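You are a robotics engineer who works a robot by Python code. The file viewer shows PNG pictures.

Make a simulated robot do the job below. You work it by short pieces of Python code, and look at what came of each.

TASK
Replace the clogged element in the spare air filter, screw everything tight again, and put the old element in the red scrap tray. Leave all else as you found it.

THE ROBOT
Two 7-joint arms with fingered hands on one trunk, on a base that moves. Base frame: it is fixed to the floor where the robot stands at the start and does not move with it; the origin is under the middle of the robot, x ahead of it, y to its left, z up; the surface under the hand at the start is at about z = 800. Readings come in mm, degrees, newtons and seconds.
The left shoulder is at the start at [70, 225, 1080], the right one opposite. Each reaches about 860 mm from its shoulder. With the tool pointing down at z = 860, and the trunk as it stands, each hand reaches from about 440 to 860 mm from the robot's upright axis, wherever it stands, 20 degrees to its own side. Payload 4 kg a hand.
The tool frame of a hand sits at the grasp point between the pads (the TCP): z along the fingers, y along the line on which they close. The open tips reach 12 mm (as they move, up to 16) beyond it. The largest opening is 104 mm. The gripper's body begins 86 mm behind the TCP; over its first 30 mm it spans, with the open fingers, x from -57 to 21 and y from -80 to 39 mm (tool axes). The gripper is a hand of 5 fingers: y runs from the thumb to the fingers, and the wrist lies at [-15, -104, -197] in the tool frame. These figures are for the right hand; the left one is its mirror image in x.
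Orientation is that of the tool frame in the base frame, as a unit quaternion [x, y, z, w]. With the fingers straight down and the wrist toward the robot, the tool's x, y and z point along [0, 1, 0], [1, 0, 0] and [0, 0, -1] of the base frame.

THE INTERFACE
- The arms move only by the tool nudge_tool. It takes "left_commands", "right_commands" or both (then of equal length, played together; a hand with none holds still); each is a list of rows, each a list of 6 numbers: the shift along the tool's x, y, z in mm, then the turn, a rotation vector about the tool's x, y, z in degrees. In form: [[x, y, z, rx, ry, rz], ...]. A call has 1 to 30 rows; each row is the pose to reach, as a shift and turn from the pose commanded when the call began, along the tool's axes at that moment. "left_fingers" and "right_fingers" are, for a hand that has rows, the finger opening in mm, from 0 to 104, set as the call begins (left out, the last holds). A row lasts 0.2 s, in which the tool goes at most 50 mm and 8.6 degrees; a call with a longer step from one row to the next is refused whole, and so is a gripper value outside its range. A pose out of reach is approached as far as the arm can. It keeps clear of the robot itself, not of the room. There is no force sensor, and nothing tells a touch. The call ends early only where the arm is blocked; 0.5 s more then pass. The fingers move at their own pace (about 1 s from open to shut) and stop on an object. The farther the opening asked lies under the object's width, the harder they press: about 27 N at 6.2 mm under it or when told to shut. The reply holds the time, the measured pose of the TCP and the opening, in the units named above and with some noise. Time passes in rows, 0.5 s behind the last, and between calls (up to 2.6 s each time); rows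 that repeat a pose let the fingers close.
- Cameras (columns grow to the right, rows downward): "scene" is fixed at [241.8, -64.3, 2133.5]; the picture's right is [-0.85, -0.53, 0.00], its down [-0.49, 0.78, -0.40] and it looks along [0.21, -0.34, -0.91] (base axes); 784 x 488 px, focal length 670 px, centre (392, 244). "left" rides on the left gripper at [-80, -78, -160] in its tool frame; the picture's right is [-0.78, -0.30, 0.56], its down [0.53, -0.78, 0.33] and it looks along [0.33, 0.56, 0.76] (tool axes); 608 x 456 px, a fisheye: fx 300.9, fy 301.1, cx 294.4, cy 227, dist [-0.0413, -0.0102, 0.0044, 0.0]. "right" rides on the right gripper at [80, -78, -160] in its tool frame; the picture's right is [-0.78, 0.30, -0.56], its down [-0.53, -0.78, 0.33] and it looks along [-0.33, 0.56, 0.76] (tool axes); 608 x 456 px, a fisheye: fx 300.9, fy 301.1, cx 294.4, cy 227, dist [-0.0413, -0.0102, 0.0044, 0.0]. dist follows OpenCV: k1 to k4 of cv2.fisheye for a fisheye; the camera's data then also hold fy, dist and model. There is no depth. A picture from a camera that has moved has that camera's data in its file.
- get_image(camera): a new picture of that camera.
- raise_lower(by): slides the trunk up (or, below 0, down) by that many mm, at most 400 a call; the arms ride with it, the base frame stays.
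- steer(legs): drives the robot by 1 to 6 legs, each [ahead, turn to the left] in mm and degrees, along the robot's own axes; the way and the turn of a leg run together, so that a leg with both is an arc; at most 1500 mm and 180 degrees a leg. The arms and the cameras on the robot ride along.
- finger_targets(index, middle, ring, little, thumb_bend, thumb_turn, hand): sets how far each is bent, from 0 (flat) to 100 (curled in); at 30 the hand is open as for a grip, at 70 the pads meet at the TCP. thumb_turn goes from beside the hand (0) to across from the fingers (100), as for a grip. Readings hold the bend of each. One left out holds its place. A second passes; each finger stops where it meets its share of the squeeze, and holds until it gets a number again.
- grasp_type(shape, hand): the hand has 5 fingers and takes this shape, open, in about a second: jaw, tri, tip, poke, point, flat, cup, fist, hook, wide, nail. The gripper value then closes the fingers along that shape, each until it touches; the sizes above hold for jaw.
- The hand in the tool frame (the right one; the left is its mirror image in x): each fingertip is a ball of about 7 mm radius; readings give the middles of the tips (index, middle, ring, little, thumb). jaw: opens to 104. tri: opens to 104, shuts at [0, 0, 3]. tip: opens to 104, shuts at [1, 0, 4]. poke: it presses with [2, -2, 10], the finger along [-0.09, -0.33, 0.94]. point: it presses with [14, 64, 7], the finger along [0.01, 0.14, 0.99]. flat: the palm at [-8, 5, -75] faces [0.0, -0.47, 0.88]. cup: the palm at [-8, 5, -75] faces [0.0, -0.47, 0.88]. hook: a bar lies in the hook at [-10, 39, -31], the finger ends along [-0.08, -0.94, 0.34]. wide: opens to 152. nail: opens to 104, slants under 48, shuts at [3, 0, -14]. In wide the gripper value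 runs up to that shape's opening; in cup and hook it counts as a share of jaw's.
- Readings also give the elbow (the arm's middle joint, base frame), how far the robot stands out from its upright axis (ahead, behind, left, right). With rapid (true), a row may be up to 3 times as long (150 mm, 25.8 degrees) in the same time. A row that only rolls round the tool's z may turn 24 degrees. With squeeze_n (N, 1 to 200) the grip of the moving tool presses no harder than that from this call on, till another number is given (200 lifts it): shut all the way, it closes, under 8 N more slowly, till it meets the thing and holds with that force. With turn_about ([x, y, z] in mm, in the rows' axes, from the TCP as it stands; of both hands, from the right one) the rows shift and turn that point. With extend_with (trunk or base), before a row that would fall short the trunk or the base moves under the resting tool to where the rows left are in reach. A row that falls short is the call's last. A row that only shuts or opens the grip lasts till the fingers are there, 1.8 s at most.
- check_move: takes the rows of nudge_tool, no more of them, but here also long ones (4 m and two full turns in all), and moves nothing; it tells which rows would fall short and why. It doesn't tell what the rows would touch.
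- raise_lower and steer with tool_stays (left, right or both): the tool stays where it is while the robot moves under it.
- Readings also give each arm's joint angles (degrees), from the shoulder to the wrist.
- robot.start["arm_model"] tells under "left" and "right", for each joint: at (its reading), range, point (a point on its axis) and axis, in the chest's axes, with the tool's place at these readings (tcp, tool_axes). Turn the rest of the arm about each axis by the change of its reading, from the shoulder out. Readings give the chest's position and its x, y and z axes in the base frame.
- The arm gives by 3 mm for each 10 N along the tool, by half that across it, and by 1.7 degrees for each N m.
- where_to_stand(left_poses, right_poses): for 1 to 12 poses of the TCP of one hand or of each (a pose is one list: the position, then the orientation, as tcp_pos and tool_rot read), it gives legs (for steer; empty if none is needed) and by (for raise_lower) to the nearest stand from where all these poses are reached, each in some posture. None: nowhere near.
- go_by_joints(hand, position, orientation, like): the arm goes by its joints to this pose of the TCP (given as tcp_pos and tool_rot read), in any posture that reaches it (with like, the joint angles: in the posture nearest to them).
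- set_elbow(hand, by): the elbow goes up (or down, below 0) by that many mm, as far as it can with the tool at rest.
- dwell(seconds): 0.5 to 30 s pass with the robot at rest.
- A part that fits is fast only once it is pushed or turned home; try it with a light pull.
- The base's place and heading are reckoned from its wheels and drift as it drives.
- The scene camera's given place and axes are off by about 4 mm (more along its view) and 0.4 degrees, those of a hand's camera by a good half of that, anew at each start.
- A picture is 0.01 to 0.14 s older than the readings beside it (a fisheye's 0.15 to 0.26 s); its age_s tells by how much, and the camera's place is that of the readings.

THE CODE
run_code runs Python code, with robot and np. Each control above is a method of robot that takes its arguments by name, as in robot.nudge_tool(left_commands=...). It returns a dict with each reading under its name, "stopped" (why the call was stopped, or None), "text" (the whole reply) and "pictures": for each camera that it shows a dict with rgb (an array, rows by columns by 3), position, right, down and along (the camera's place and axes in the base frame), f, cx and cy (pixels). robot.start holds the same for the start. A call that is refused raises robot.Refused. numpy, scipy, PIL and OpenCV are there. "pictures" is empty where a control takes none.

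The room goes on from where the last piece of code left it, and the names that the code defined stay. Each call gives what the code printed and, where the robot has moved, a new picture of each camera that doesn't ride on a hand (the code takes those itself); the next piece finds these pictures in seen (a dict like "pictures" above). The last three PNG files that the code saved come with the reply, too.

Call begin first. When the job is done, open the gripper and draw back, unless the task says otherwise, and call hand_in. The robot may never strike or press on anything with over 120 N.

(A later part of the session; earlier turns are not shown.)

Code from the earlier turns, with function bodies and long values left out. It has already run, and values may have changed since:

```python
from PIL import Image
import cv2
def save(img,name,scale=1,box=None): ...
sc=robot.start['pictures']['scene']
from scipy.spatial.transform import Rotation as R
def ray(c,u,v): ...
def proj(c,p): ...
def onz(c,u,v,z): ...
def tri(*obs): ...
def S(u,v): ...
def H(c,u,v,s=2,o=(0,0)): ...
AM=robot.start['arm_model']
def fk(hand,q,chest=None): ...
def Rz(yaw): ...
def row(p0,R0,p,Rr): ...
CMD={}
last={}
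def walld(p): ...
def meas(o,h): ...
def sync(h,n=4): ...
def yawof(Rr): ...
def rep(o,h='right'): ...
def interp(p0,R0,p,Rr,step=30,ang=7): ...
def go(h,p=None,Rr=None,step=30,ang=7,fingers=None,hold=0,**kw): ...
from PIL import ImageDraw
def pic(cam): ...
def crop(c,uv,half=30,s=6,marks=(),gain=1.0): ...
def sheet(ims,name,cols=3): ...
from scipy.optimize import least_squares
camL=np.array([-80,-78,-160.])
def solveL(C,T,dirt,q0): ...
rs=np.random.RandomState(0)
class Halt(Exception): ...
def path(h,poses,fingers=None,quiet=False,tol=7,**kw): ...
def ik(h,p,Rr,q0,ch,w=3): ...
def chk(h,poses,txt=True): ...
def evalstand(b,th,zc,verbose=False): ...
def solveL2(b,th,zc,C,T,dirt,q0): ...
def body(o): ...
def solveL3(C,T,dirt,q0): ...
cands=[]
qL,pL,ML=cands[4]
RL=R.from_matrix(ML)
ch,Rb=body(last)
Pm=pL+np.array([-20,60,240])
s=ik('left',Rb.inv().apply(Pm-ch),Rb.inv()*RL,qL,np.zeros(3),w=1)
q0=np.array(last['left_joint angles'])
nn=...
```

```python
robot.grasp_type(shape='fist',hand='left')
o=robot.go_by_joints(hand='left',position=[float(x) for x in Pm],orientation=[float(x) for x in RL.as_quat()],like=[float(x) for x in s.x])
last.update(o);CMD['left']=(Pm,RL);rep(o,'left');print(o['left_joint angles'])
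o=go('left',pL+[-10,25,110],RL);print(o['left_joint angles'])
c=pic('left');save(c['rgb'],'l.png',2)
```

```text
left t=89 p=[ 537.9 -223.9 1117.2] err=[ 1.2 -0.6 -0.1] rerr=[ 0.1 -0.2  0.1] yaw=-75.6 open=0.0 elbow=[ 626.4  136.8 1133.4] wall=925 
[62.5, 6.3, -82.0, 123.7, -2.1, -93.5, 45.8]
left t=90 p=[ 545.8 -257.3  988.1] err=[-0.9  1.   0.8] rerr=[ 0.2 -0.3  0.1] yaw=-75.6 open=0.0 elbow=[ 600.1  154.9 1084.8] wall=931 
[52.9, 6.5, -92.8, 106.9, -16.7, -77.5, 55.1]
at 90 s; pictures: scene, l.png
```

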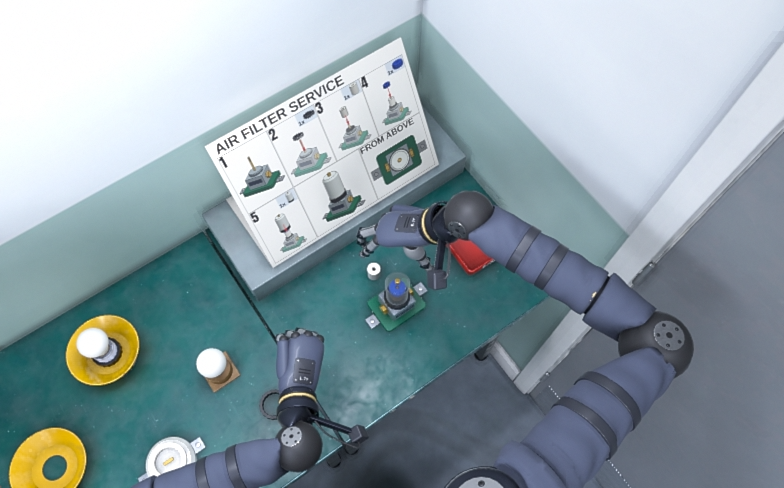

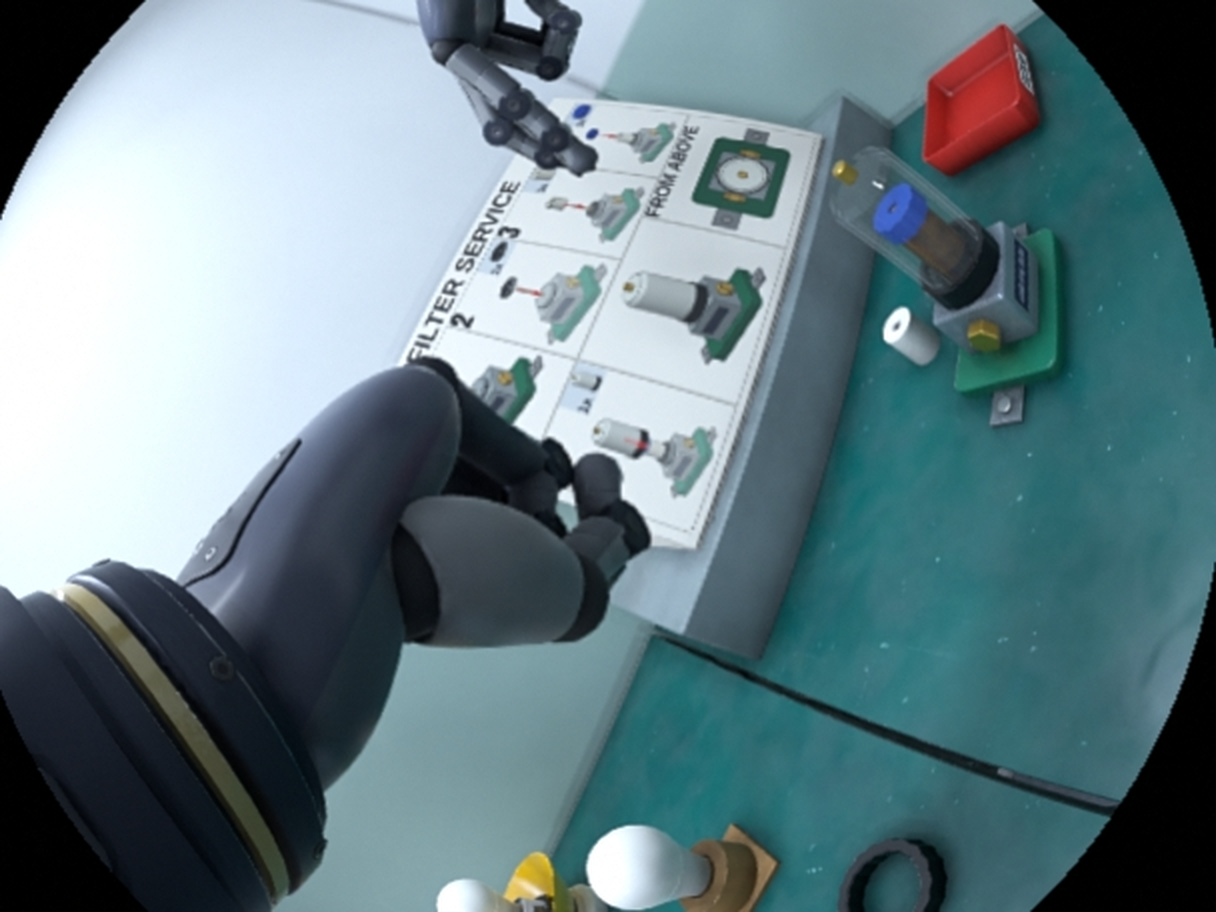

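```python
LA=[c]
o=go('left',pL+[12,-35,-5],RL,hold=2);print(o['left_joint angles'],o['chest position'])
def rect(c,T,half=(60,80),s=6,up=(0,0,1),grid=10,gain=1.0,marks=(),vertical=True):
    # view on a plane through T facing the camera (vertical plane if vertical), s px per mm
    T=np.array(T,float);d=T-np.array(c['position'])
    if vertical: d[2]=0
    d/=np.linalg.norm(d);rt=np.cross(d,up);rt/=np.linalg.norm(rt);upv=np.cross(rt,d)
    xs=(np.arange(2*half[0]*s)+.5)/s-half[0];ys=half[1]-(np.arange(2*half[1]*s)+.5)/s
    X,Y=np.meshgrid(xs,ys);P=T+X.reshape(-1,1)*rt+Y.reshape(-1,1)*upv
    uv=proj(c,P).reshape(X.shape+(2,)).astype(np.float32)
    img=cv2.remap(c['rgb'],uv[...,0],uv[...,1],cv2.INTER_CUBIC)
    im=Image.fromarray(np.clip(img*gain,0,255).astype(np.uint8));dr=ImageDraw.Draw(im)
    if grid:
        for k in np.arange(-(half[0]//grid)*grid,half[0]+1,grid):
            x=(k+half[0])*s;dr.line((x,im.height-8,x,im.height),fill=(255,255,0));dr.line((x,0,x,8),fill=(255,255,0));dr.text((x+2,im.height-20),str(k),fill=(255,255,0))
        z0=T[2] if vertical else 0
        for k in np.arange(np.ceil((z0-half[1])/grid)*grid,z0+half[1],grid):
            y=(z0+half[1]-k)*s;dr.line((0,y,8,y),fill=(255,255,0));dr.line((im.width-8,y,im.width,y),fill=(255,255,0));dr.text((10,y-5),str(int(k)),fill=(255,255,0))
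    o_=np.array(c['position'])
    for m in marks:
        for q in np.atleast_2d(m):
            t=((T-o_)@d)/((q-o_)@d);qq=o_+(q-o_)*t-T
            x=(qq@rt+half[0])*s;y=(half[1]-qq@upv)*s;dr.ellipse((x-1.5,y-1.5,x+1.5,y+1.5),fill=(255,0,0))
    return im
c=pic('left');LA.append(c);print(c['position'])
save(c['rgb'],'l.png',2);rect(c,(472,-455,870),(70,90),6).save('a.png')
```

```text
left t=92 p=[ 566.  -316.1  869.6] err=[-2.7  2.2 -2.7] rerr=[ 0.2 -0.3  0.1] yaw=-75.6 open=0.0 elbow=[ 549.3  121.9 1049.9] wall=881 
[45.0, -2.6, -94.8, 76.7, -28.1, -59.1, 65.6] [194.3, 90.2, 1284.6]
[ 394.7 -237.3  921.6]
at 92 s; pictures: scene, l.png, a.png
```

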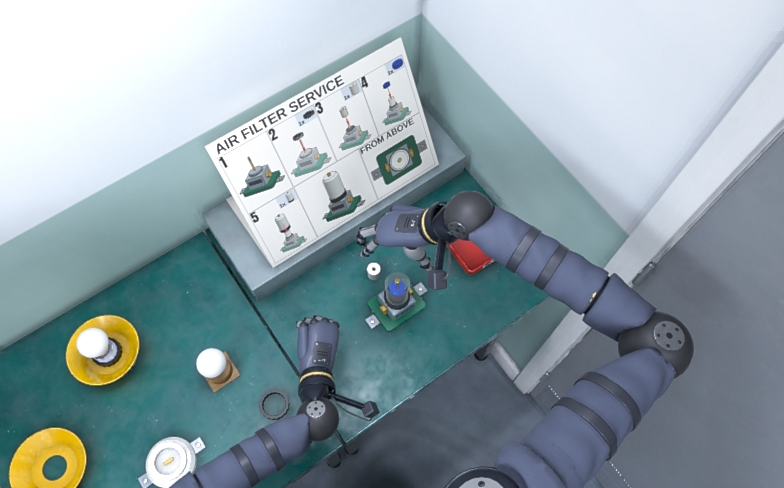

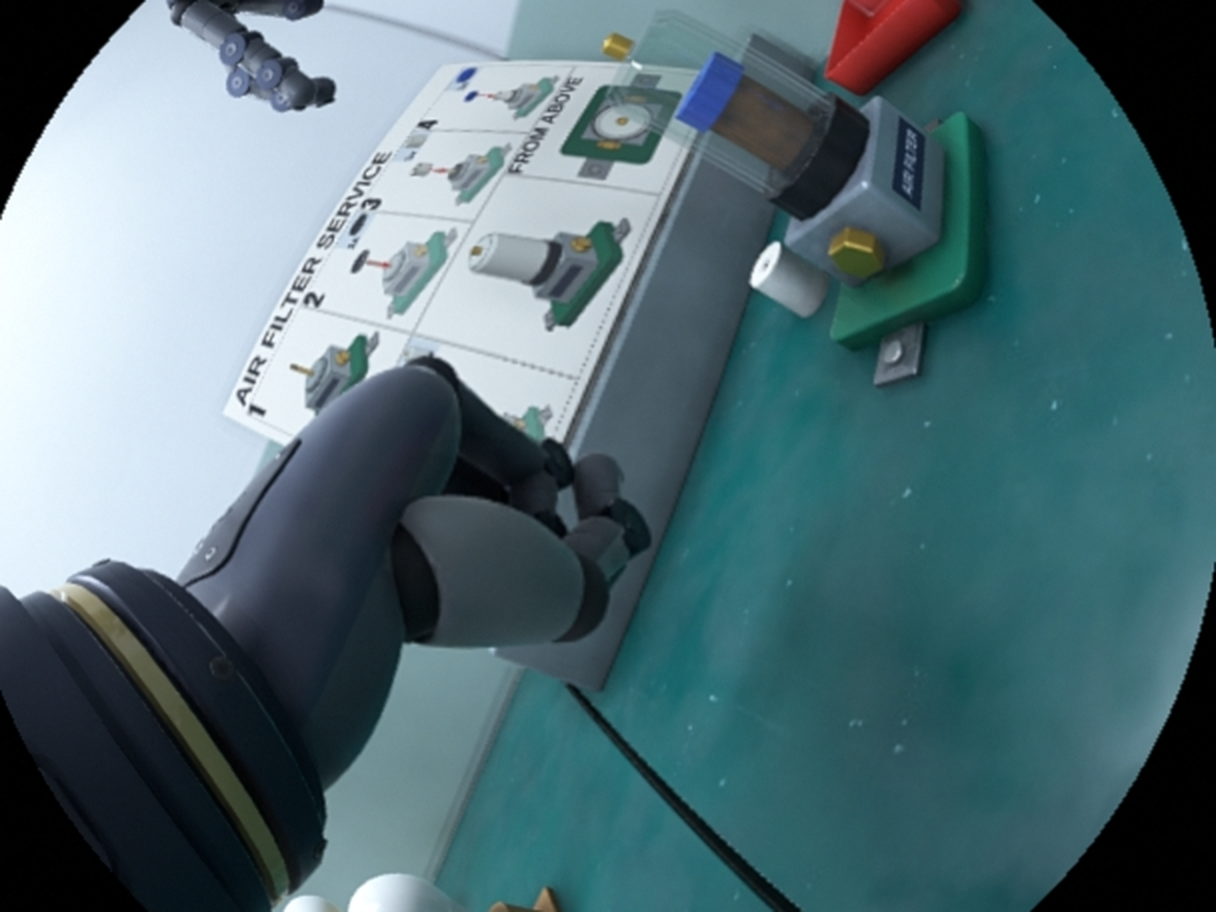

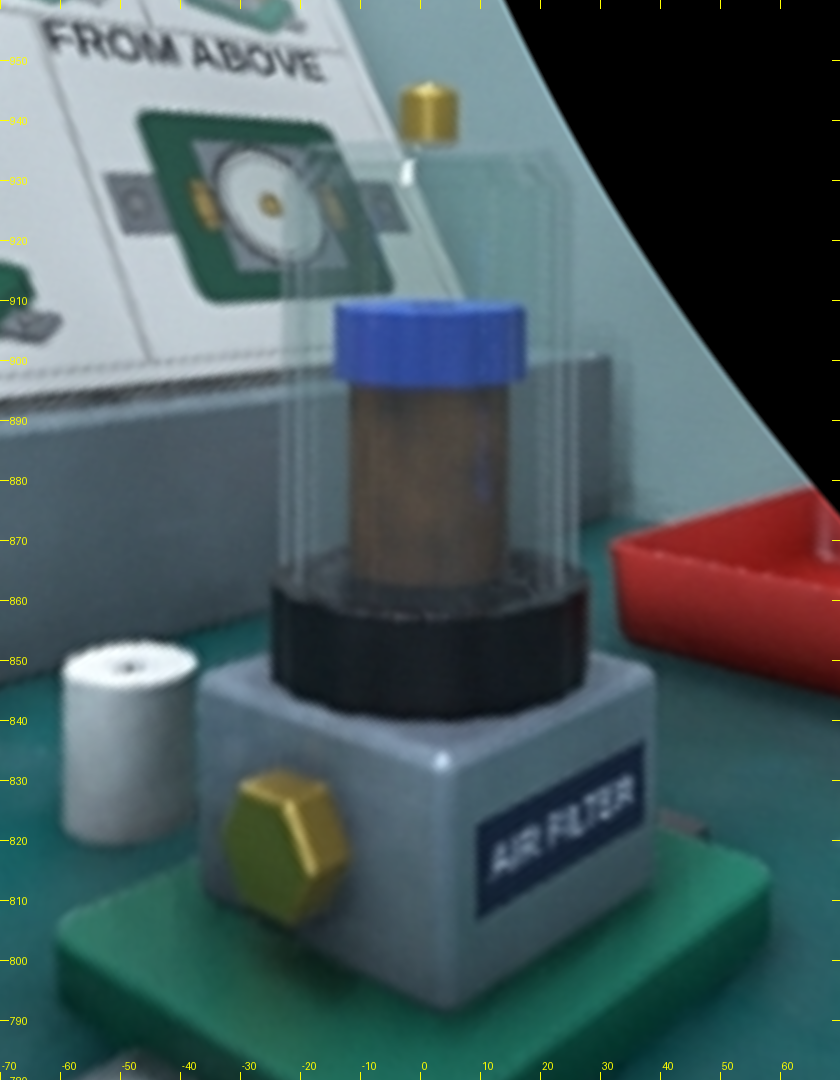

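```python
pc,Rc=CMD['left'];C=pc+Rc.apply(camL)
Rp=R.from_euler('z',-8,degrees=True)
o=go('left',C+Rp.apply(pc-C),Rp*Rc,hold=2)
def pic(cam):
    o=robot.get_image(camera=cam);c=o['pictures'][cam]
    c['cmd']=CMD[cam] if cam in CMD else None
    return c
W=[]
for p,y in [((472,-455,985),15),((472,-455,985),-25),((472,-455,985),-60),((472,-455,985),45),((472,-455,985),80),((472,-455,985),110),((510,-500,985),60),((430,-490,985),30),((440,-420,985),0),((520,-440,985),0),((472,-455,1060),20)]:
    o=go('right',p,Rz(y),hold=2);o=robot.dwell(seconds=0.5);W.append(pic('right'));W[-1]['meas']=meas(o,'right');print(o['right_joint angles'])
pts0=dict(rod=(472,-455,906),brass=(472,-455,943),new=(550,-488,826))
ims=[]
for c in W: ims.append(crop(c,proj(c,(472,-455,920)),28,5))
sheet(ims,'a.png',4)
sheet([crop(c,proj(c,pts0['new']),20,5) for c in W],'b.png',6)
```

```text
left t=93 p=[ 555.8 -339.8  870.4] err=[-0.3  1.5 -1.9] rerr=[0.1 0.3 0.3] yaw=-83.1 open=0.0 elbow=[ 541.6  120.2 1051.2] wall=876 
right t=94 p=[ 471.6 -456.   987.5] err=[-0.4 -1.   2.5] rerr=[ 0.3 -0.  -0. ] yaw=15.0 open=102.5 elbow=[  69.8 -458.6 1237.7] wall=160 
[50.9, 78.1, -63.1, 102.9, 95.4, -46.0, -25.7]
right t=96 p=[ 470.9 -454.8  984.5] err=[-1.1  0.2 -0.5] rerr=[-0.  -0.2 -0. ] yaw=-25.0 open=102.5 elbow=[  67.  -458.5 1236.4] wall=159 
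[47.9, 78.6, -62.8, 116.6, 50.7, -51.9, 45.8]
right t=98 p=[ 471.1 -455.2  984.9] err=[-0.9 -0.2 -0.1] rerr=[ 0.2 -0.3 -0.1] yaw=-60.1 open=102.5 elbow=[ 111.2 -460.7 1206.6] wall=174 
[52.2, 69.9, -65.4, 119.8, 36.8, -81.2, 84.8]
right t=103 p=[ 471. -455.  985.] err=[-1.  0.  0.] rerr=[ 0.1 -0.  -0. ] yaw=45.0 open=102.5 elbow=[ 108.  -463.9 1218.9] wall=170 
[53.9, 70.5, -61.6, 89.4, 112.0, -65.0, -65.0]
right t=105 p=[ 470.6 -455.1  984.3] err=[-1.4 -0.1 -0.7] rerr=[ 0.1 -0.2  0.1] yaw=80.1 open=102.5 elbow=[ 174.2 -459.7 1202.4] wall=199 
[60.6, 59.2, -63.4, 74.4, 112.8, -90.4, -96.0]
right t=107 p=[ 472.4 -454.9  985.8] err=[0.4 0.1 0.8] rerr=[0.1 0.2 0. ] yaw=110.0 open=102.5 elbow=[ 228.7 -452.2 1201.3] wall=227 
[65.5, 50.1, -66.3, 65.9, 105.6, -108.2, -119.9]
right t=110 p=[ 511.  -500.1  985.7] err=[ 1.  -0.1  0.7] rerr=[ 0.2  0.2 -0. ] yaw=60.0 open=102.5 elbow=[ 195.9 -459.  1197.4] wall=208 
[63.5, 56.0, -62.7, 63.5, 111.9, -84.2, -85.7]
right t=112 p=[ 430.3 -489.8  985.2] err=[0.3 0.2 0.2] rerr=[-0.2 -0.   0.3] yaw=30.3 open=102.5 elbow=[  57.9 -455.8 1244. ] wall=158 
[49.6, 80.7, -60.8, 93.9, 114.1, -55.9, -57.6]
right t=114 p=[ 439.5 -419.9  985.4] err=[-0.5  0.1  0.4] rerr=[-0.1 -0.2  0.2] yaw=0.2 open=102.5 elbow=[  32.8 -447.2 1258.9] wall=156 
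[46.9, 86.4, -64.0, 119.5, 73.2, -39.7, 9.7]
right t=116 p=[ 521.9 -439.6  983.8] err=[ 1.9  0.4 -1.2] rerr=[-0.1 -0.2  0.3] yaw=0.3 open=102.5 elbow=[ 107.7 -463.  1215. ] wall=170 
[52.9, 70.6, -63.3, 105.0, 72.7, -47.7, 6.3]
right t=118 p=[ 472.6 -456.1 1059.1] err=[ 0.6 -1.1 -0.9] rerr=[ 0.  -0.2 -0.3] yaw=19.7 open=102.5 elbow=[  69.2 -459.5 1250. ] wall=159 
[56.6, 79.0, -56.7, 103.5, 101.6, -58.4, -29.6]
at 118 s; pictures: scene, a.png, b.png
```

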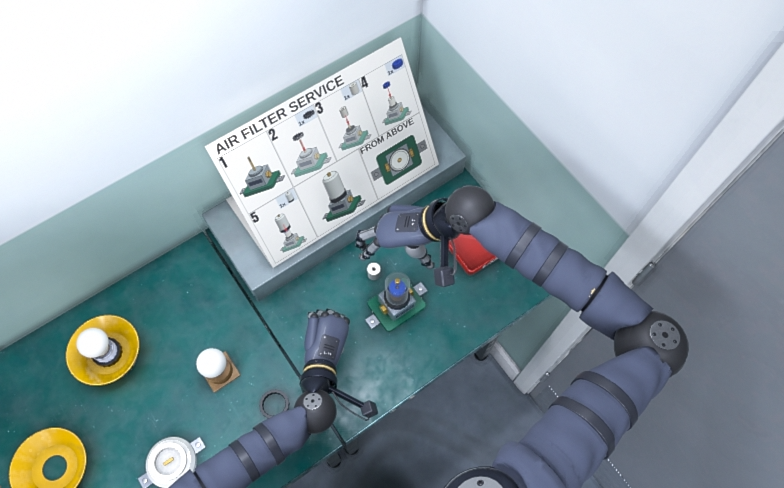

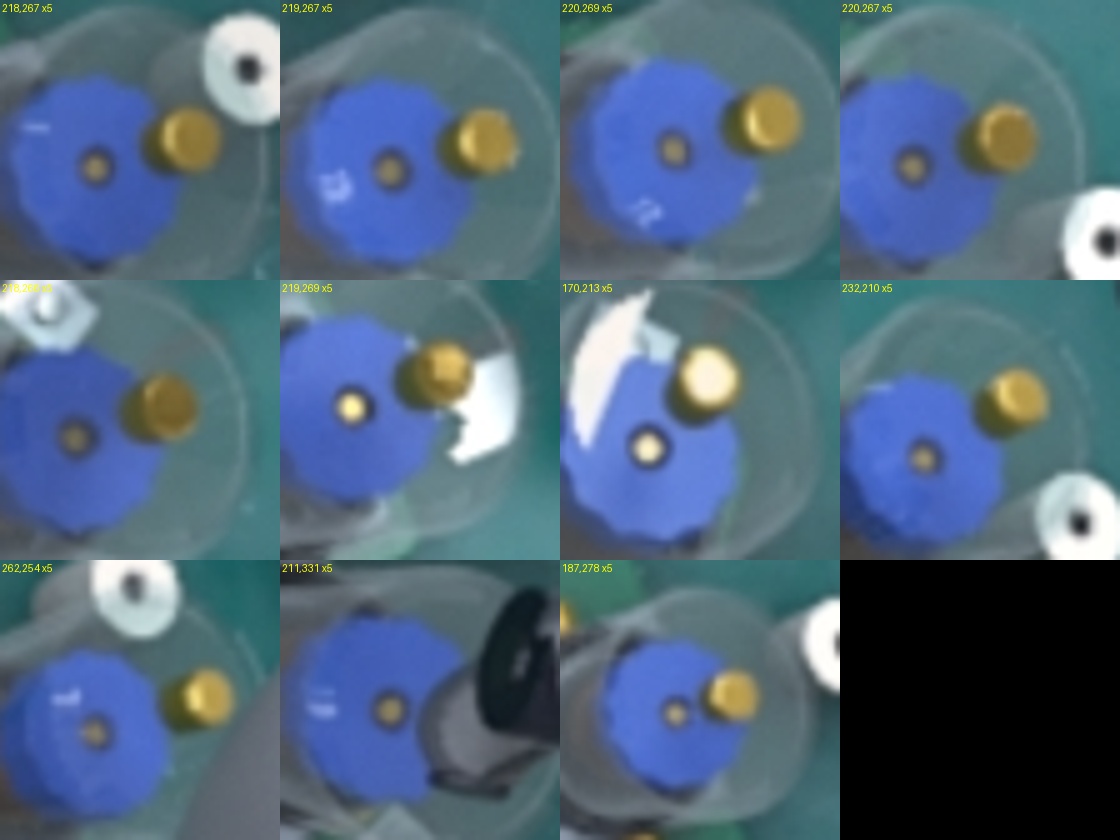

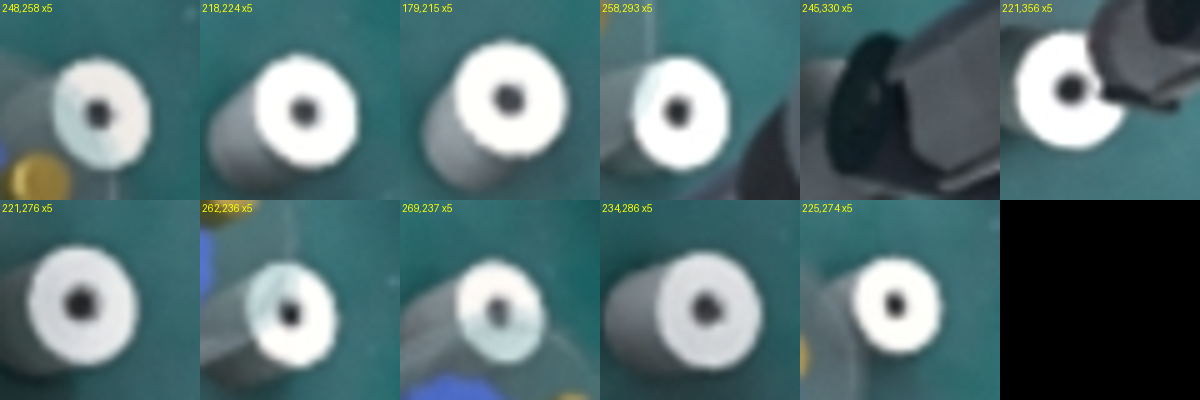

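```python
def org(c,P,half): 
    uv=proj(c,P);return np.array([int(round(uv[0]))-half,int(round(uv[1]))-half])
nutp={0:(97,167),1:(112,172),2:(115,149),3:(74,167),4:(77,158),5:(74,128),6:(89,169),7:(85,177),8:(96,173),9:(111,150),10:(117,153)}
brp={0:(192,139),1:(208,141),2:(213,119),3:(168,136),4:(171,126),5:(167,92),6:(149,97),7:(180,117),8:(210,137),10:(175,135)}
nwp={0:(100,113),1:(104,112),2:(110,99),3:(78,112),5:(72,89),6:(82,104),7:(91,114),8:(100,112),9:(108,110),10:(96,105)}
OBS=[]
for j,(dct,P_,hf) in enumerate([(nutp,(472,-455,920),28),(brp,(472,-455,920),28),(nwp,pts0['new'],20)]):
    for k,uv in dct.items(): OBS.append((k,j,org(W[k],P_,hf)+(np.array(uv)+.5)/5-.5))
# nominal mount from data
Ms=[];ts=[]
for c in W:
    p,Rr=c['meas'];Ms.append(Rr.inv()*R.from_matrix(np.c_[c['right'],c['down'],c['along']]));ts.append(Rr.inv().apply(c['position']-p))
M0=R.concatenate(Ms).mean();t0=np.mean(ts,0);print(t0,np.std(ts,0),(M0.as_matrix().T*100))
def mkcam(c,pose,x):
    p,Rr=pose;M=(Rr*M0*R.from_rotvec(np.radians(x[3:6]))).as_matrix();d=dict(c)
    d.update(position=p+Rr.apply(t0+x[:3]),right=M[:,0],down=M[:,1],along=M[:,2]);return d
def rawpose(c):
    Rr=R.from_matrix(np.c_[c['right'],c['down'],c['along']])*M0.inv();return c['position']-Rr.apply(t0),Rr
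for mode in ('cmd','meas'):
    def f(x):
        r_=[proj(mkcam(W[k],W[k][mode],x),x[6+3*j:9+3*j])-uv for k,j,uv in OBS]
        return np.r_[np.ravel(r_)/0.7,x[:3]/2.0,x[3:6]/0.25]
    x0=np.r_[np.zeros(6),pts0['rod'],pts0['brass'],pts0['new']]
    s=least_squares(f,x0);res=s.fun[:-6].reshape(-1,2)*.7
    print(mode,np.round(s.x[:6],2).tolist(),s.x[6:].reshape(3,3),'rms',res.std(),np.sqrt(np.diag(np.linalg.inv(s.jac.T@s.jac))))
    print(res[:11].T)
    if mode=='cmd': XC=s.x.copy()
    else: XM=s.x.copy()
```

```text
[  80.1  -78.1 -159.3] [0.9 0.5 0.9] [[-77.6  29.6 -55.7]
 [-53.5 -77.7  33.2]
 [-33.4  55.6  76.1]]
cmd [-1.56, -0.43, -0.0, -0.17, 0.18, 0.14] [[ 467.6 -457.2  906.5]
 [ 467.8 -457.1  942.9]
 [ 545.  -491.1  827.6]] rms 0.6037341052549442 [0.8 0.8 2.  0.2 0.2 0.2 0.3 0.2 2.3 0.2 0.2 2.2 0.6 0.5 2.8]
[[-0.2 -0.7 -0.1 -0.  -0.3 -0.6  0.6  0.3  1.   0.6 -0.6]
 [ 1.3  0.1  0.4 -0.2 -0.4 -0.3 -0.1 -0.4  0.1 -1.9  0.8]]
meas [-1.21, -0.37, 0.16, -0.32, -0.14, 0.06] [[ 467.4 -457.1  902.6]
 [ 467.3 -457.   940.1]
 [ 546.2 -491.2  821.4]] rms 0.6953365168908743 [0.8 0.8 2.  0.2 0.2 0.2 0.3 0.2 2.3 0.2 0.2 2.2 0.6 0.5 2.9]
[[-1.7 -0.1 -0.   1.1  1.  -0.5  0.3  0.3  0.6  0.  -1.1]
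 [ 0.7 -1.  -0.2 -0.6 -0.4 -0.5  0.7  0.3  0.5  0.   0.7]]
at 118 s; pictures: none, as the robot has not moved
```

```python
AX=np.array([467.6,-457.1])
def A(z,dx=0,dy=0): return np.array([AX[0]+dx,AX[1]+dy,z],float)
def rcam():
    c=pic('right');return mkcam(c,c['cmd'],XC)
L1=pic('left')
LP={k:L1[k] for k in ('position','right','down','along')}
# average the left camera's pose readings
acc=[]
for i in range(6):
    robot.dwell(seconds=0.5);c=pic('left');acc.append(np.r_[c['position'],c['right'],c['down'],c['along']])
m=np.mean(acc,0);print(np.std(acc,0)[:3])
Mm=R.from_matrix(np.c_[m[3:6],m[6:9],m[9:12]]).as_matrix()
LP=dict(position=m[:3],right=Mm[:,0],down=Mm[:,1],along=Mm[:,2])
def lcam(n=1):
    cs=[pic('left') for i in range(n)];c=cs[0];c.update(LP)
    if n>1: c['rgb']=np.mean([x['rgb'].astype(float) for x in cs],0).round().astype(np.uint8)
    return c
REF=lcam(3)
o=go('right',A(980),Rz(-40),fingers=80)
o=go('right',A(917),Rz(-40),step=12,hold=1)
c=lcam();sheet([rect(REF,A(890),(60,80),5),rect(c,A(890),(60,80),5)],'a.png')
save(rcam()['rgb'],'r.png',4,(160,160,400,400))
```

```text
[0. 0. 0.]
right t=124 p=[ 468.1 -457.1  979.8] err=[ 0.5  0.  -0.2] rerr=[-0.  -0.5  0.1] yaw=-39.9 open=79.6 elbow=[  74.5 -456.5 1221.1] wall=164 
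right t=125 p=[ 467.6 -456.1  917. ] err=[0. 1. 0.] rerr=[ 0.3 -0.1  0.1] yaw=-39.9 open=79.6 elbow=[  84.5 -457.6 1207.8] wall=166
at 125 s; pictures: scene, a.png, r.png
```

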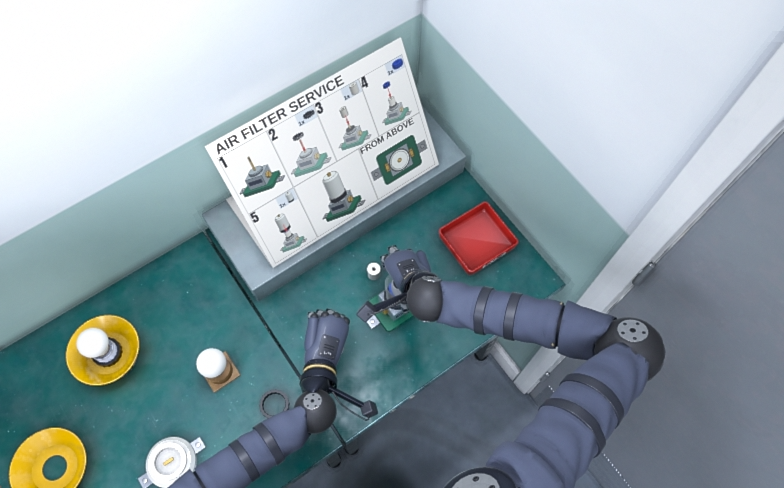

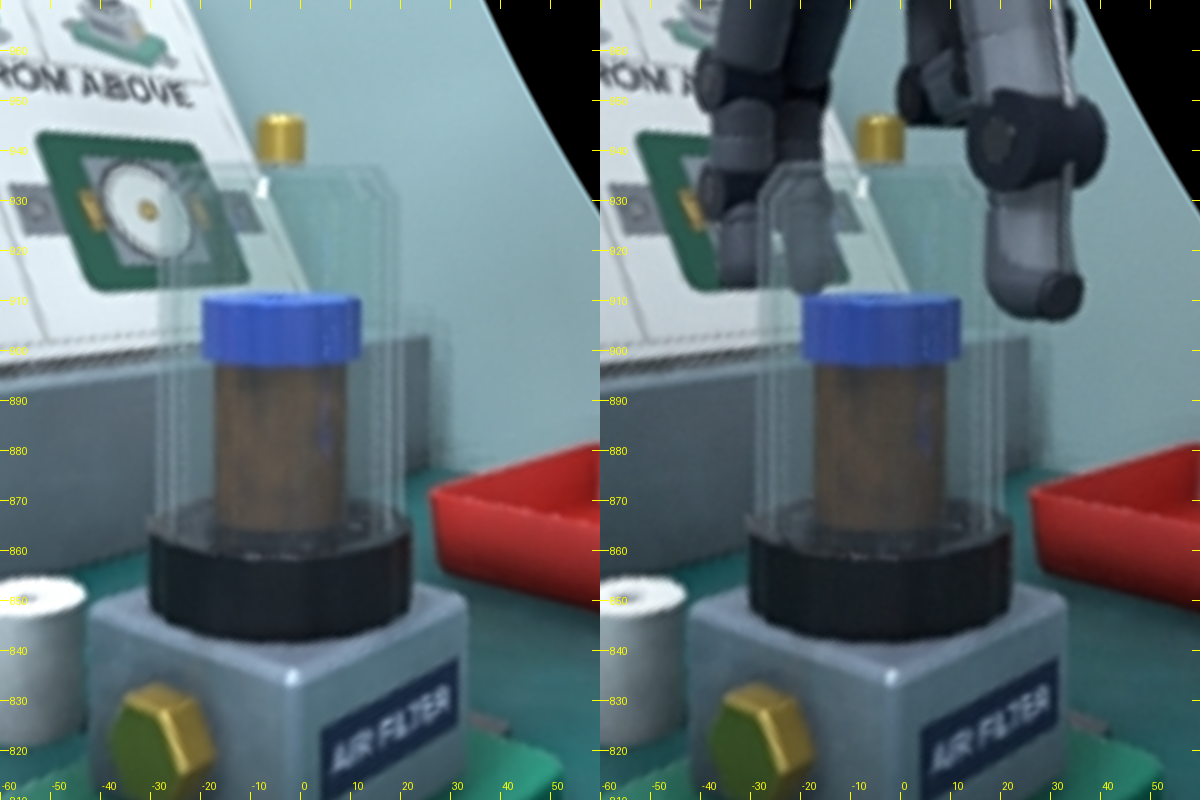

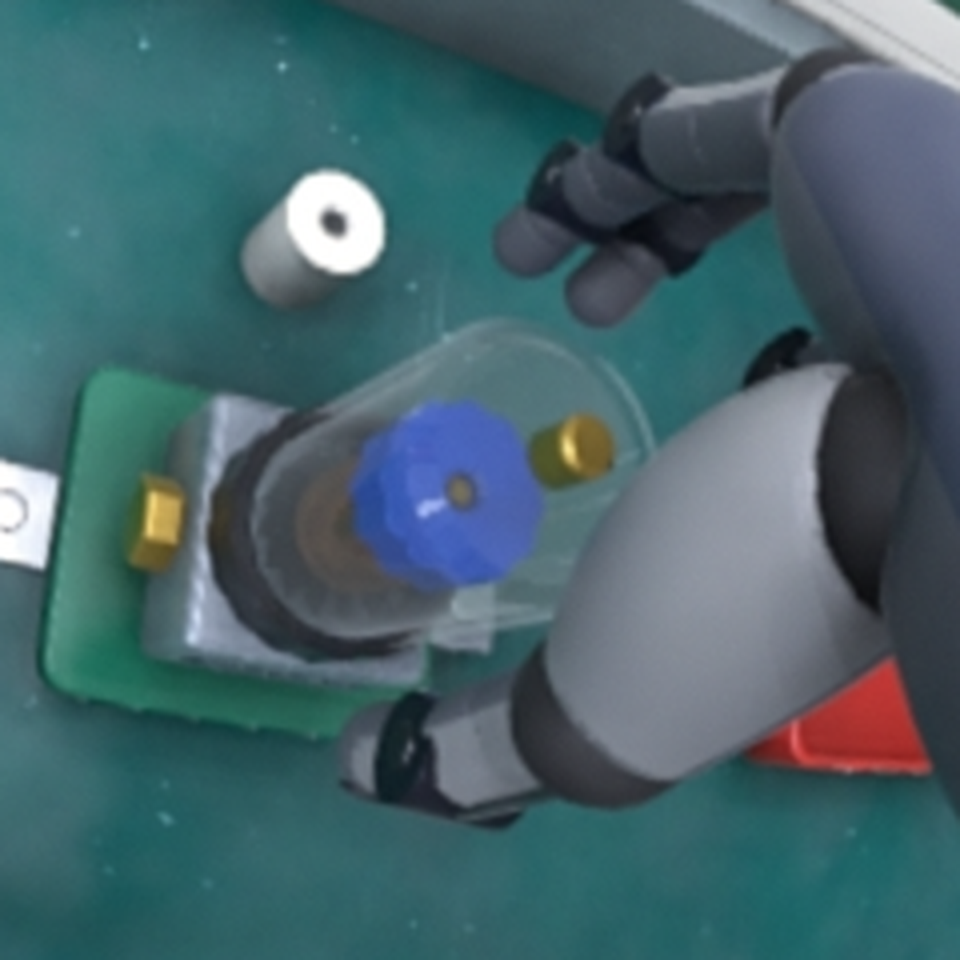

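```python
d=A(0)-LP['position'];d[2]=0;d/=np.linalg.norm(d);RT=np.cross(d,[0,0,1]);DL=d
LP['position']=LP['position']+4.0*RT+[0,0,-2];REF.update(LP)
def tips(o): return np.array(o['right_fingertips'])[[0,1,4]]
def grip(w=0,n=6,**kw):
    o=go('right',fingers=w,hold=n,quiet=True,**kw);rep(o);print('  tips',tips(o).ravel());return o
def turn(y0,y1,z0,z1,ang=7,dxy=(0,0),**kw):
    n=int(np.ceil(abs(y1-y0)/ang))
    o=path('right',[(A(z0+(z1-z0)*k/n,*dxy),Rz(y0+(y1-y0)*k/n)) for k in range(1,n+1)],**kw);print('  tips',tips(o).ravel());return o
o=grip(0)
ims=[rect(lcam(),A(890),(45,65),5)];rims=[crop(rcam(),(265,285),70,3)]
o=turn(-40,-25,917,917,ang=3)
ims.append(rect(lcam(),A(890),(45,65),5));rims.append(crop(rcam(),(265,285),70,3))
o=turn(-25,0,917,917.2,ang=4)
ims.append(rect(lcam(),A(890),(45,65),5));rims.append(crop(rcam(),(265,285),70,3))
sheet(ims,'a.png');sheet(rims,'b.png')
```

```text
right t=128 p=[ 467.7 -456.1  917.4] err=[0.1 1.  0.4] rerr=[ 0.2 -0.2  0.2] yaw=-39.8 open=37.7 elbow=[  84.5 -457.6 1207.8] wall=166 
  tips [  9.3  29.1   4.2  -9.6  28.3   4.    0.1 -27.5   3. ]
right t=130 p=[ 466.  -460.   917.1] err=[-1.6 -2.9  0.1] rerr=[ 0.2 -0.  -0.7] yaw=-25.7 open=37.0 elbow=[  75.  -456.9 1216.2] wall=163 
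  tips [  8.4  28.4   3.8  -9.8  26.8   3.8   4.9 -26.8   3.2]
right t=131 p=[ 467.8 -457.6  917.8] err=[ 0.2 -0.5  0.6] rerr=[ 0.  -0.2 -0.1] yaw=-0.1 open=36.6 elbow=[  72.1 -456.7 1223.3] wall=162 
  tips [  9.   28.2   4.5  -7.1  27.8   4.2  -2.5 -29.6   3.1]
at 131 s; pictures: scene, a.png, b.png
```

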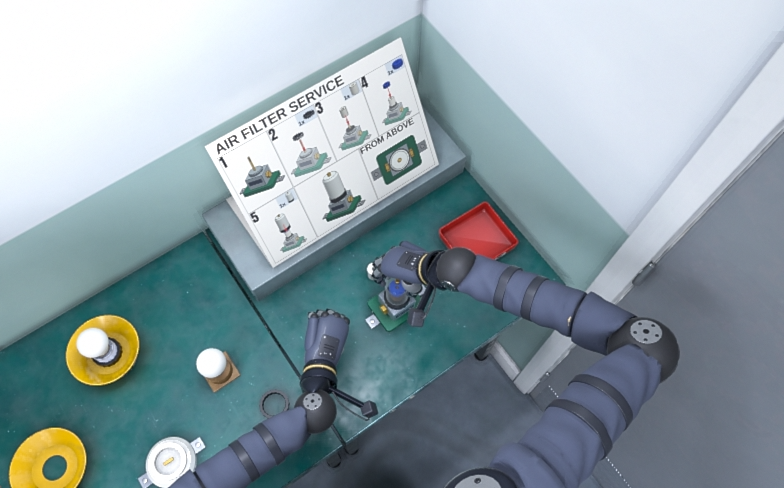

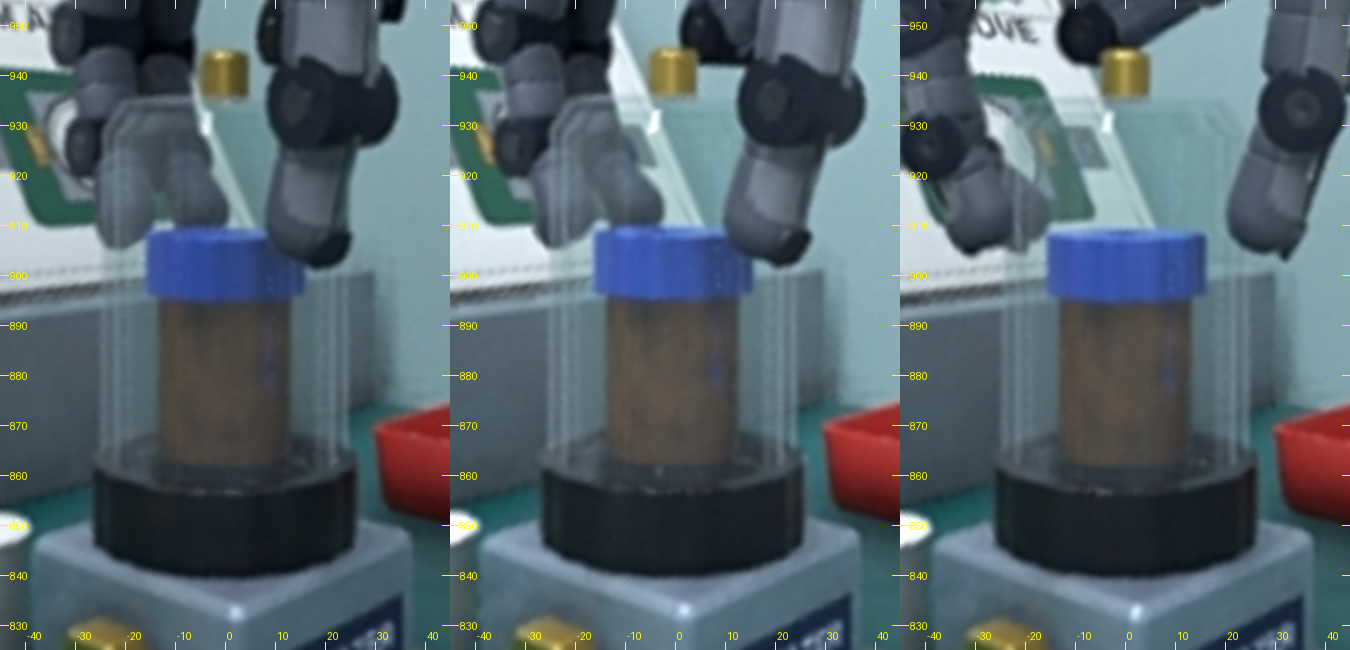

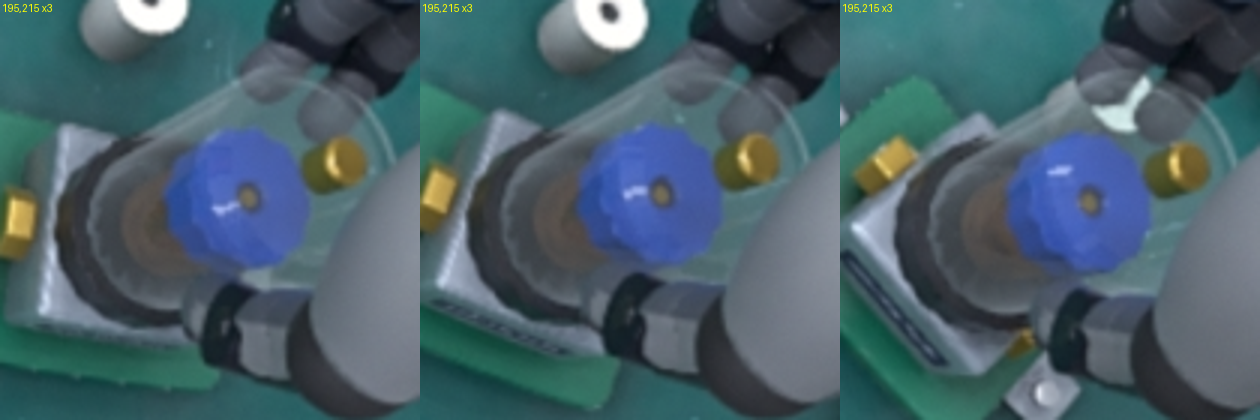

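```python
def rarr(c,z0,z1,x0,x1,s=6,T=None):
    T=A(0) if T is None else np.array([T[0],T[1],0.])
    xs=np.arange(x0,x1,1/s);zs=np.arange(z1,z0,-1/s);X,Z=np.meshgrid(xs,zs)
    P=T+X.reshape(-1,1)*RT+Z.reshape(-1,1)*np.array([0,0,1.])
    uv=proj(c,P).reshape(X.shape+(2,)).astype(np.float32)
    return cv2.remap(c['rgb'],uv[...,0],uv[...,1],cv2.INTER_CUBIC).astype(float),X,Z
def blob(c,kind,z0,z1,x0=-25,x1=25):
    a,X,Z=rarr(c,z0,z1,x0,x1)
    if kind=='brass': w=np.clip(((a[...,0]+a[...,1])/2-a[...,2]-15)/25,0,1)*(a[...,0]>a[...,1]-5)
    if kind=='blue': w=np.clip((a[...,2]-(a[...,0]+a[...,1])/2-40)/30,0,1)
    if w.sum()<50: return np.full(3,np.nan)
    return np.array([(w*X).sum()/w.sum(),(w*Z).sum()/w.sum(),w.sum()/36])
def stat(c):
    return np.round(np.r_[blob(c,'brass',930,965,-10,10),blob(c,'blue',888,930),blob(c,'brass',800,836,-45,-5)[:2]],2).tolist()
print('ref',stat(REF))
o=turn(0,85,917.2,918)
o=grip(68,4)
c=lcam(2);print(stat(c))
sheet([rect(REF,A(890),(45,65),5),rect(c,A(890),(45,65),5)],'a.png')
```

```text
ref [0.14, 940.15, 79.1, 0.18, 902.37, 449.96, -20.33, 821.84]
right t=134 p=[ 468.2 -457.8  918.1] err=[ 0.6 -0.7  0.1] rerr=[-0.1 -0.3 -0. ] yaw=85.0 open=35.9 elbow=[ 188.6 -456.2 1182.8] wall=208 
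  tips [  9.   28.2   4.5  -9.3  27.1   3.6   0.7 -27.8   2.1]
right t=136 p=[ 468.3 -457.3  916.2] err=[ 0.7 -0.2 -1.8] rerr=[-0.1 -0.1 -0. ] yaw=85.0 open=69.1 elbow=[ 188.6 -456.2 1182.8] wall=208 
  tips [  8.4  39.9   3.9  -8.4  41.2   5.    0.2 -42.4   3.8]
[1.48, 941.04, 44.33, 7.32, 901.92, 189.47, -20.4, 821.93]
at 136 s; pictures: scene, a.png
```

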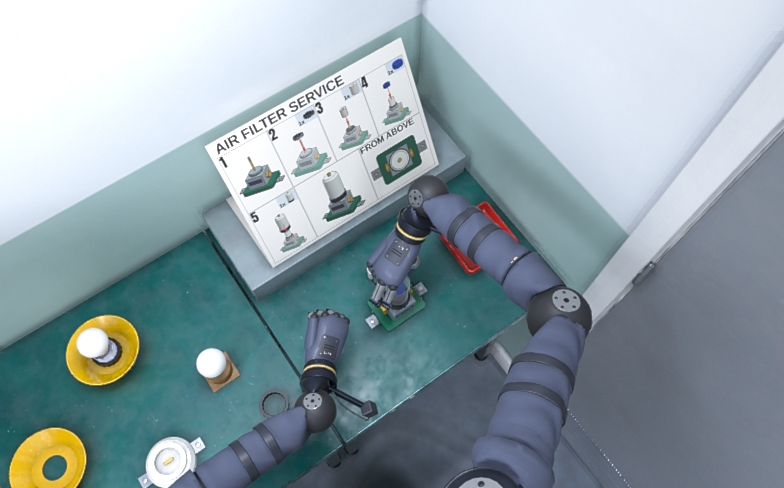

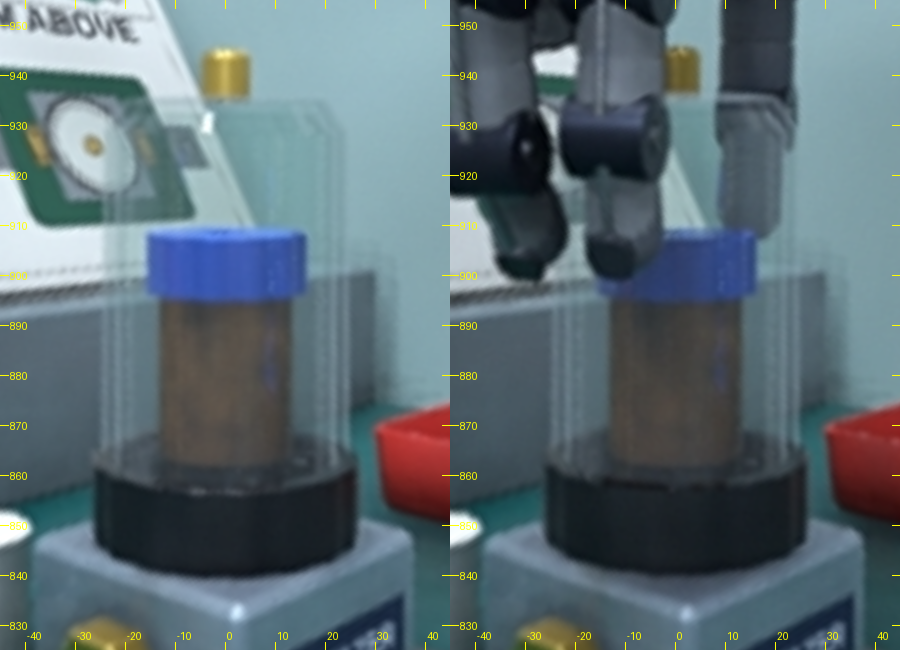

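```python
def collar(c):
    # z of the collar's lower front edge (dark -> light going down), in the plane through the axis
    a,X,Z=rarr(c,834,880,-8,8);g=a.mean(2).mean(1);z=Z[:,0]
    i=np.argmin(cv2.blur(g[:,None],(1,25))[:,0]);lo=g[i];seg=g[i:];hi=np.percentile(seg[-20:],50)
    j=np.argmax(seg>lo+0.4*(hi-lo));return round(float(z[i+j]),2)
print('ref collar',collar(REF),'now',collar(c))
def ustroke(z,y0=-40,y1=85,rise=1.0,pull=2.5,op=68):
    go('right',A(z),Rz(20),ang=20,quiet=True);c0=lcam();print('free:',stat(c0),collar(c0))
    go('right',A(z),Rz(y0),ang=20,quiet=True)
    grip(0,4)
    turn(y0,y1,z,z+rise)
    c1=lcam();print('end:',collar(c1))
    go('right',A(z+rise+pull),hold=1);c2=lcam();print('pulled:',collar(c2))
    return c0,c1,c2
cs=ustroke(918)
sheet([rect(c,A(890),(45,65),5) for c in cs],'a.png')
```

```text
ref collar 839.17 now 839.5
free: [-0.0, 940.97, 74.75, 0.18, 902.17, 429.95, -20.51, 821.87] 839.67
right t=142 p=[ 468.8 -457.8  918.5] err=[ 1.2 -0.7  0.5] rerr=[ 0.1 -0.2  0.3] yaw=-39.7 open=34.9 elbow=[  81.4 -452.3 1196.2] wall=170 
  tips [  8.8  27.    3.9 -10.7  26.2   4.4   0.4 -29.2   3.6]
right t=146 p=[ 469.3 -457.1  918.8] err=[ 1.7  0.  -0.2] rerr=[ 0.2 -0.4  0.3] yaw=85.3 open=35.2 elbow=[ 185.4 -451.3 1165.1] wall=211 
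  tips [  7.9  26.3   4.1  -9.1  25.1   3.1   0.4 -29.2   3.6]
end: 840.17
right t=146 p=[ 469.2 -457.   918.9] err=[ 1.6  0.1 -2.6] rerr=[ 0.1 -0.2  0.3] yaw=85.3 open=35.2 elbow=[ 186.  -451.2 1168.6] wall=212 
pulled: 840.0
at 147 s; pictures: scene, a.png
```

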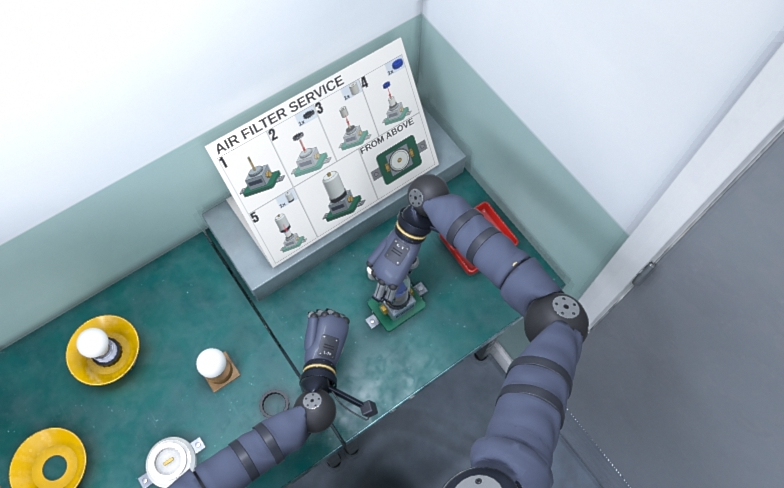

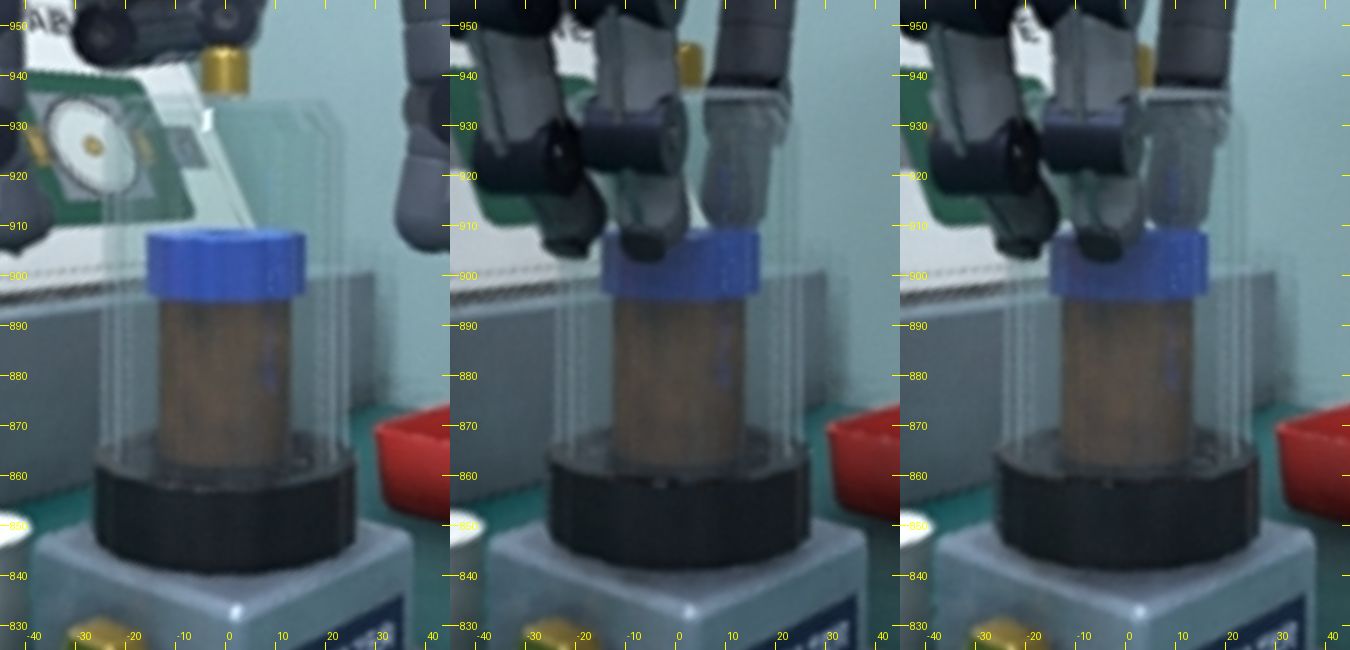

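```python
def ustroke(z,y0=-40,y1=85,rise=0.9,pull=3,op=68,sq=None):
    zc=CMD['right'][0][2]
    go('right',A(z),hold=0,quiet=True)
    go('right',fingers=op,hold=3,quiet=True)
    go('right',A(z),Rz(20),ang=20,quiet=True,hold=1);c0=lcam();print('free:',stat(c0),collar(c0))
    go('right',A(z),Rz(y0),ang=20,quiet=True)
    grip(0,4)
    o1=turn(y0,y1,z,z+rise)
    c1=lcam()
    o2=go('right',A(z+rise+pull),hold=1);c2=lcam();print('end/pulled:',collar(c1),collar(c2))
    return c0,c1,c2,o2['right_tcp_pos'][2]-o1['right_tcp_pos'][2]
z=919;nstroke=2
for i in range(3):
    *cs,dz=ustroke(z);z+=0.9;nstroke+=1;print('== stroke',nstroke,'dz',dz)
    if dz>1.6 or collar(cs[2])-collar(cs[1])>1.5: break
sheet([rect(c,A(890),(45,65),5) for c in cs],'a.png')
```

```text
free: [-0.2, 941.39, 73.41, -0.05, 901.97, 422.68, -20.74, 821.8] 839.83
right t=154 p=[ 467.3 -457.8  920.9] err=[-0.3 -0.7  1.9] rerr=[ 0.1  0.2 -0.1] yaw=-40.1 open=37.1 elbow=[  79.3 -446.9 1174. ] wall=174 
  tips [  8.7  27.4   4.2  -8.5  26.9   4.3   0.4 -28.4   3. ]
right t=158 p=[ 467.7 -456.   920.8] err=[0.1 1.1 0.9] rerr=[ 0.2 -0.2  0.3] yaw=85.3 open=36.4 elbow=[ 188.8 -444.5 1158.4] wall=219 
  tips [  8.7  27.4   4.2  -8.9  26.    4.1  -0.4 -28.6   3.6]
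right t=159 p=[ 467.8 -456.   921.1] err=[ 0.2  1.1 -1.8] rerr=[ 0.2 -0.   0.3] yaw=85.3 open=35.9 elbow=[ 191.  -444.6 1155.9] wall=220 
end/pulled: 840.33 840.33
== stroke 3 dz 0.3000000000000682
free: [-0.24, 941.86, 72.83, -0.13, 901.8, 427.04, -20.76, 821.71] 840.0
right t=166 p=[ 466.2 -459.9  920.7] err=[-1.4 -2.8  0.8] rerr=[-0.1 -0.3 -0. ] yaw=-40.0 open=36.8 elbow=[  71.3 -438.  1155.2] wall=179 
  tips [  8.9  27.    3.9  -9.   25.8   3.3  -0.4 -28.7   3.5]
right t=170 p=[ 470.  -457.4  921.1] err=[ 2.4 -0.3  0.3] rerr=[ 0.3 -0.4  0.2] yaw=85.2 open=35.2 elbow=[ 187.  -443.1 1144.8] wall=220 
  tips [  7.7  26.3   3.8  -9.2  24.6   3.9  -0.3 -28.7   3.2]
right t=170 p=[ 469.9 -457.4  921.4] err=[ 2.3 -0.3 -2.4] rerr=[ 0.2 -0.1 -0. ] yaw=85.0 open=34.9 elbow=[ 187.  -443.1 1144.8] wall=220 
end/pulled: 840.33 840.5
== stroke 4 dz 0.2999999999999545
free: [-0.01, 942.95, 74.68, 0.17, 901.85, 427.55, -20.59, 821.67] 840.17
right t=178 p=[ 469.  -457.7  922.7] err=[ 1.4 -0.6  1.9] rerr=[-0.4 -0.  -0.1] yaw=-40.1 open=36.9 elbow=[  68.1 -425.1 1129. ] wall=190 
  tips [  9.   26.5   4.3  -8.8  27.2   4.2   0.6 -28.8   2.4]
right t=182 p=[ 468.1 -457.2  922.9] err=[ 0.5 -0.1  1.2] rerr=[0.  0.  0.3] yaw=85.3 open=37.7 elbow=[ 190.9 -437.  1137.2] wall=227 
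  tips [  9.   26.5   4.3  -8.8  27.2   4.2   0.8 -29.3   3.1]
right t=183 p=[ 467.4 -457.8  922. ] err=[-0.2 -0.7 -2.7] rerr=[ 0.1 -0.  -0. ] yaw=85.0 open=36.9 elbow=[ 190.6 -436.7 1136.6] wall=227 
end/pulled: 840.33 840.5
== stroke 5 dz -0.8999999999999773
at 183 s; pictures: scene, a.png
```

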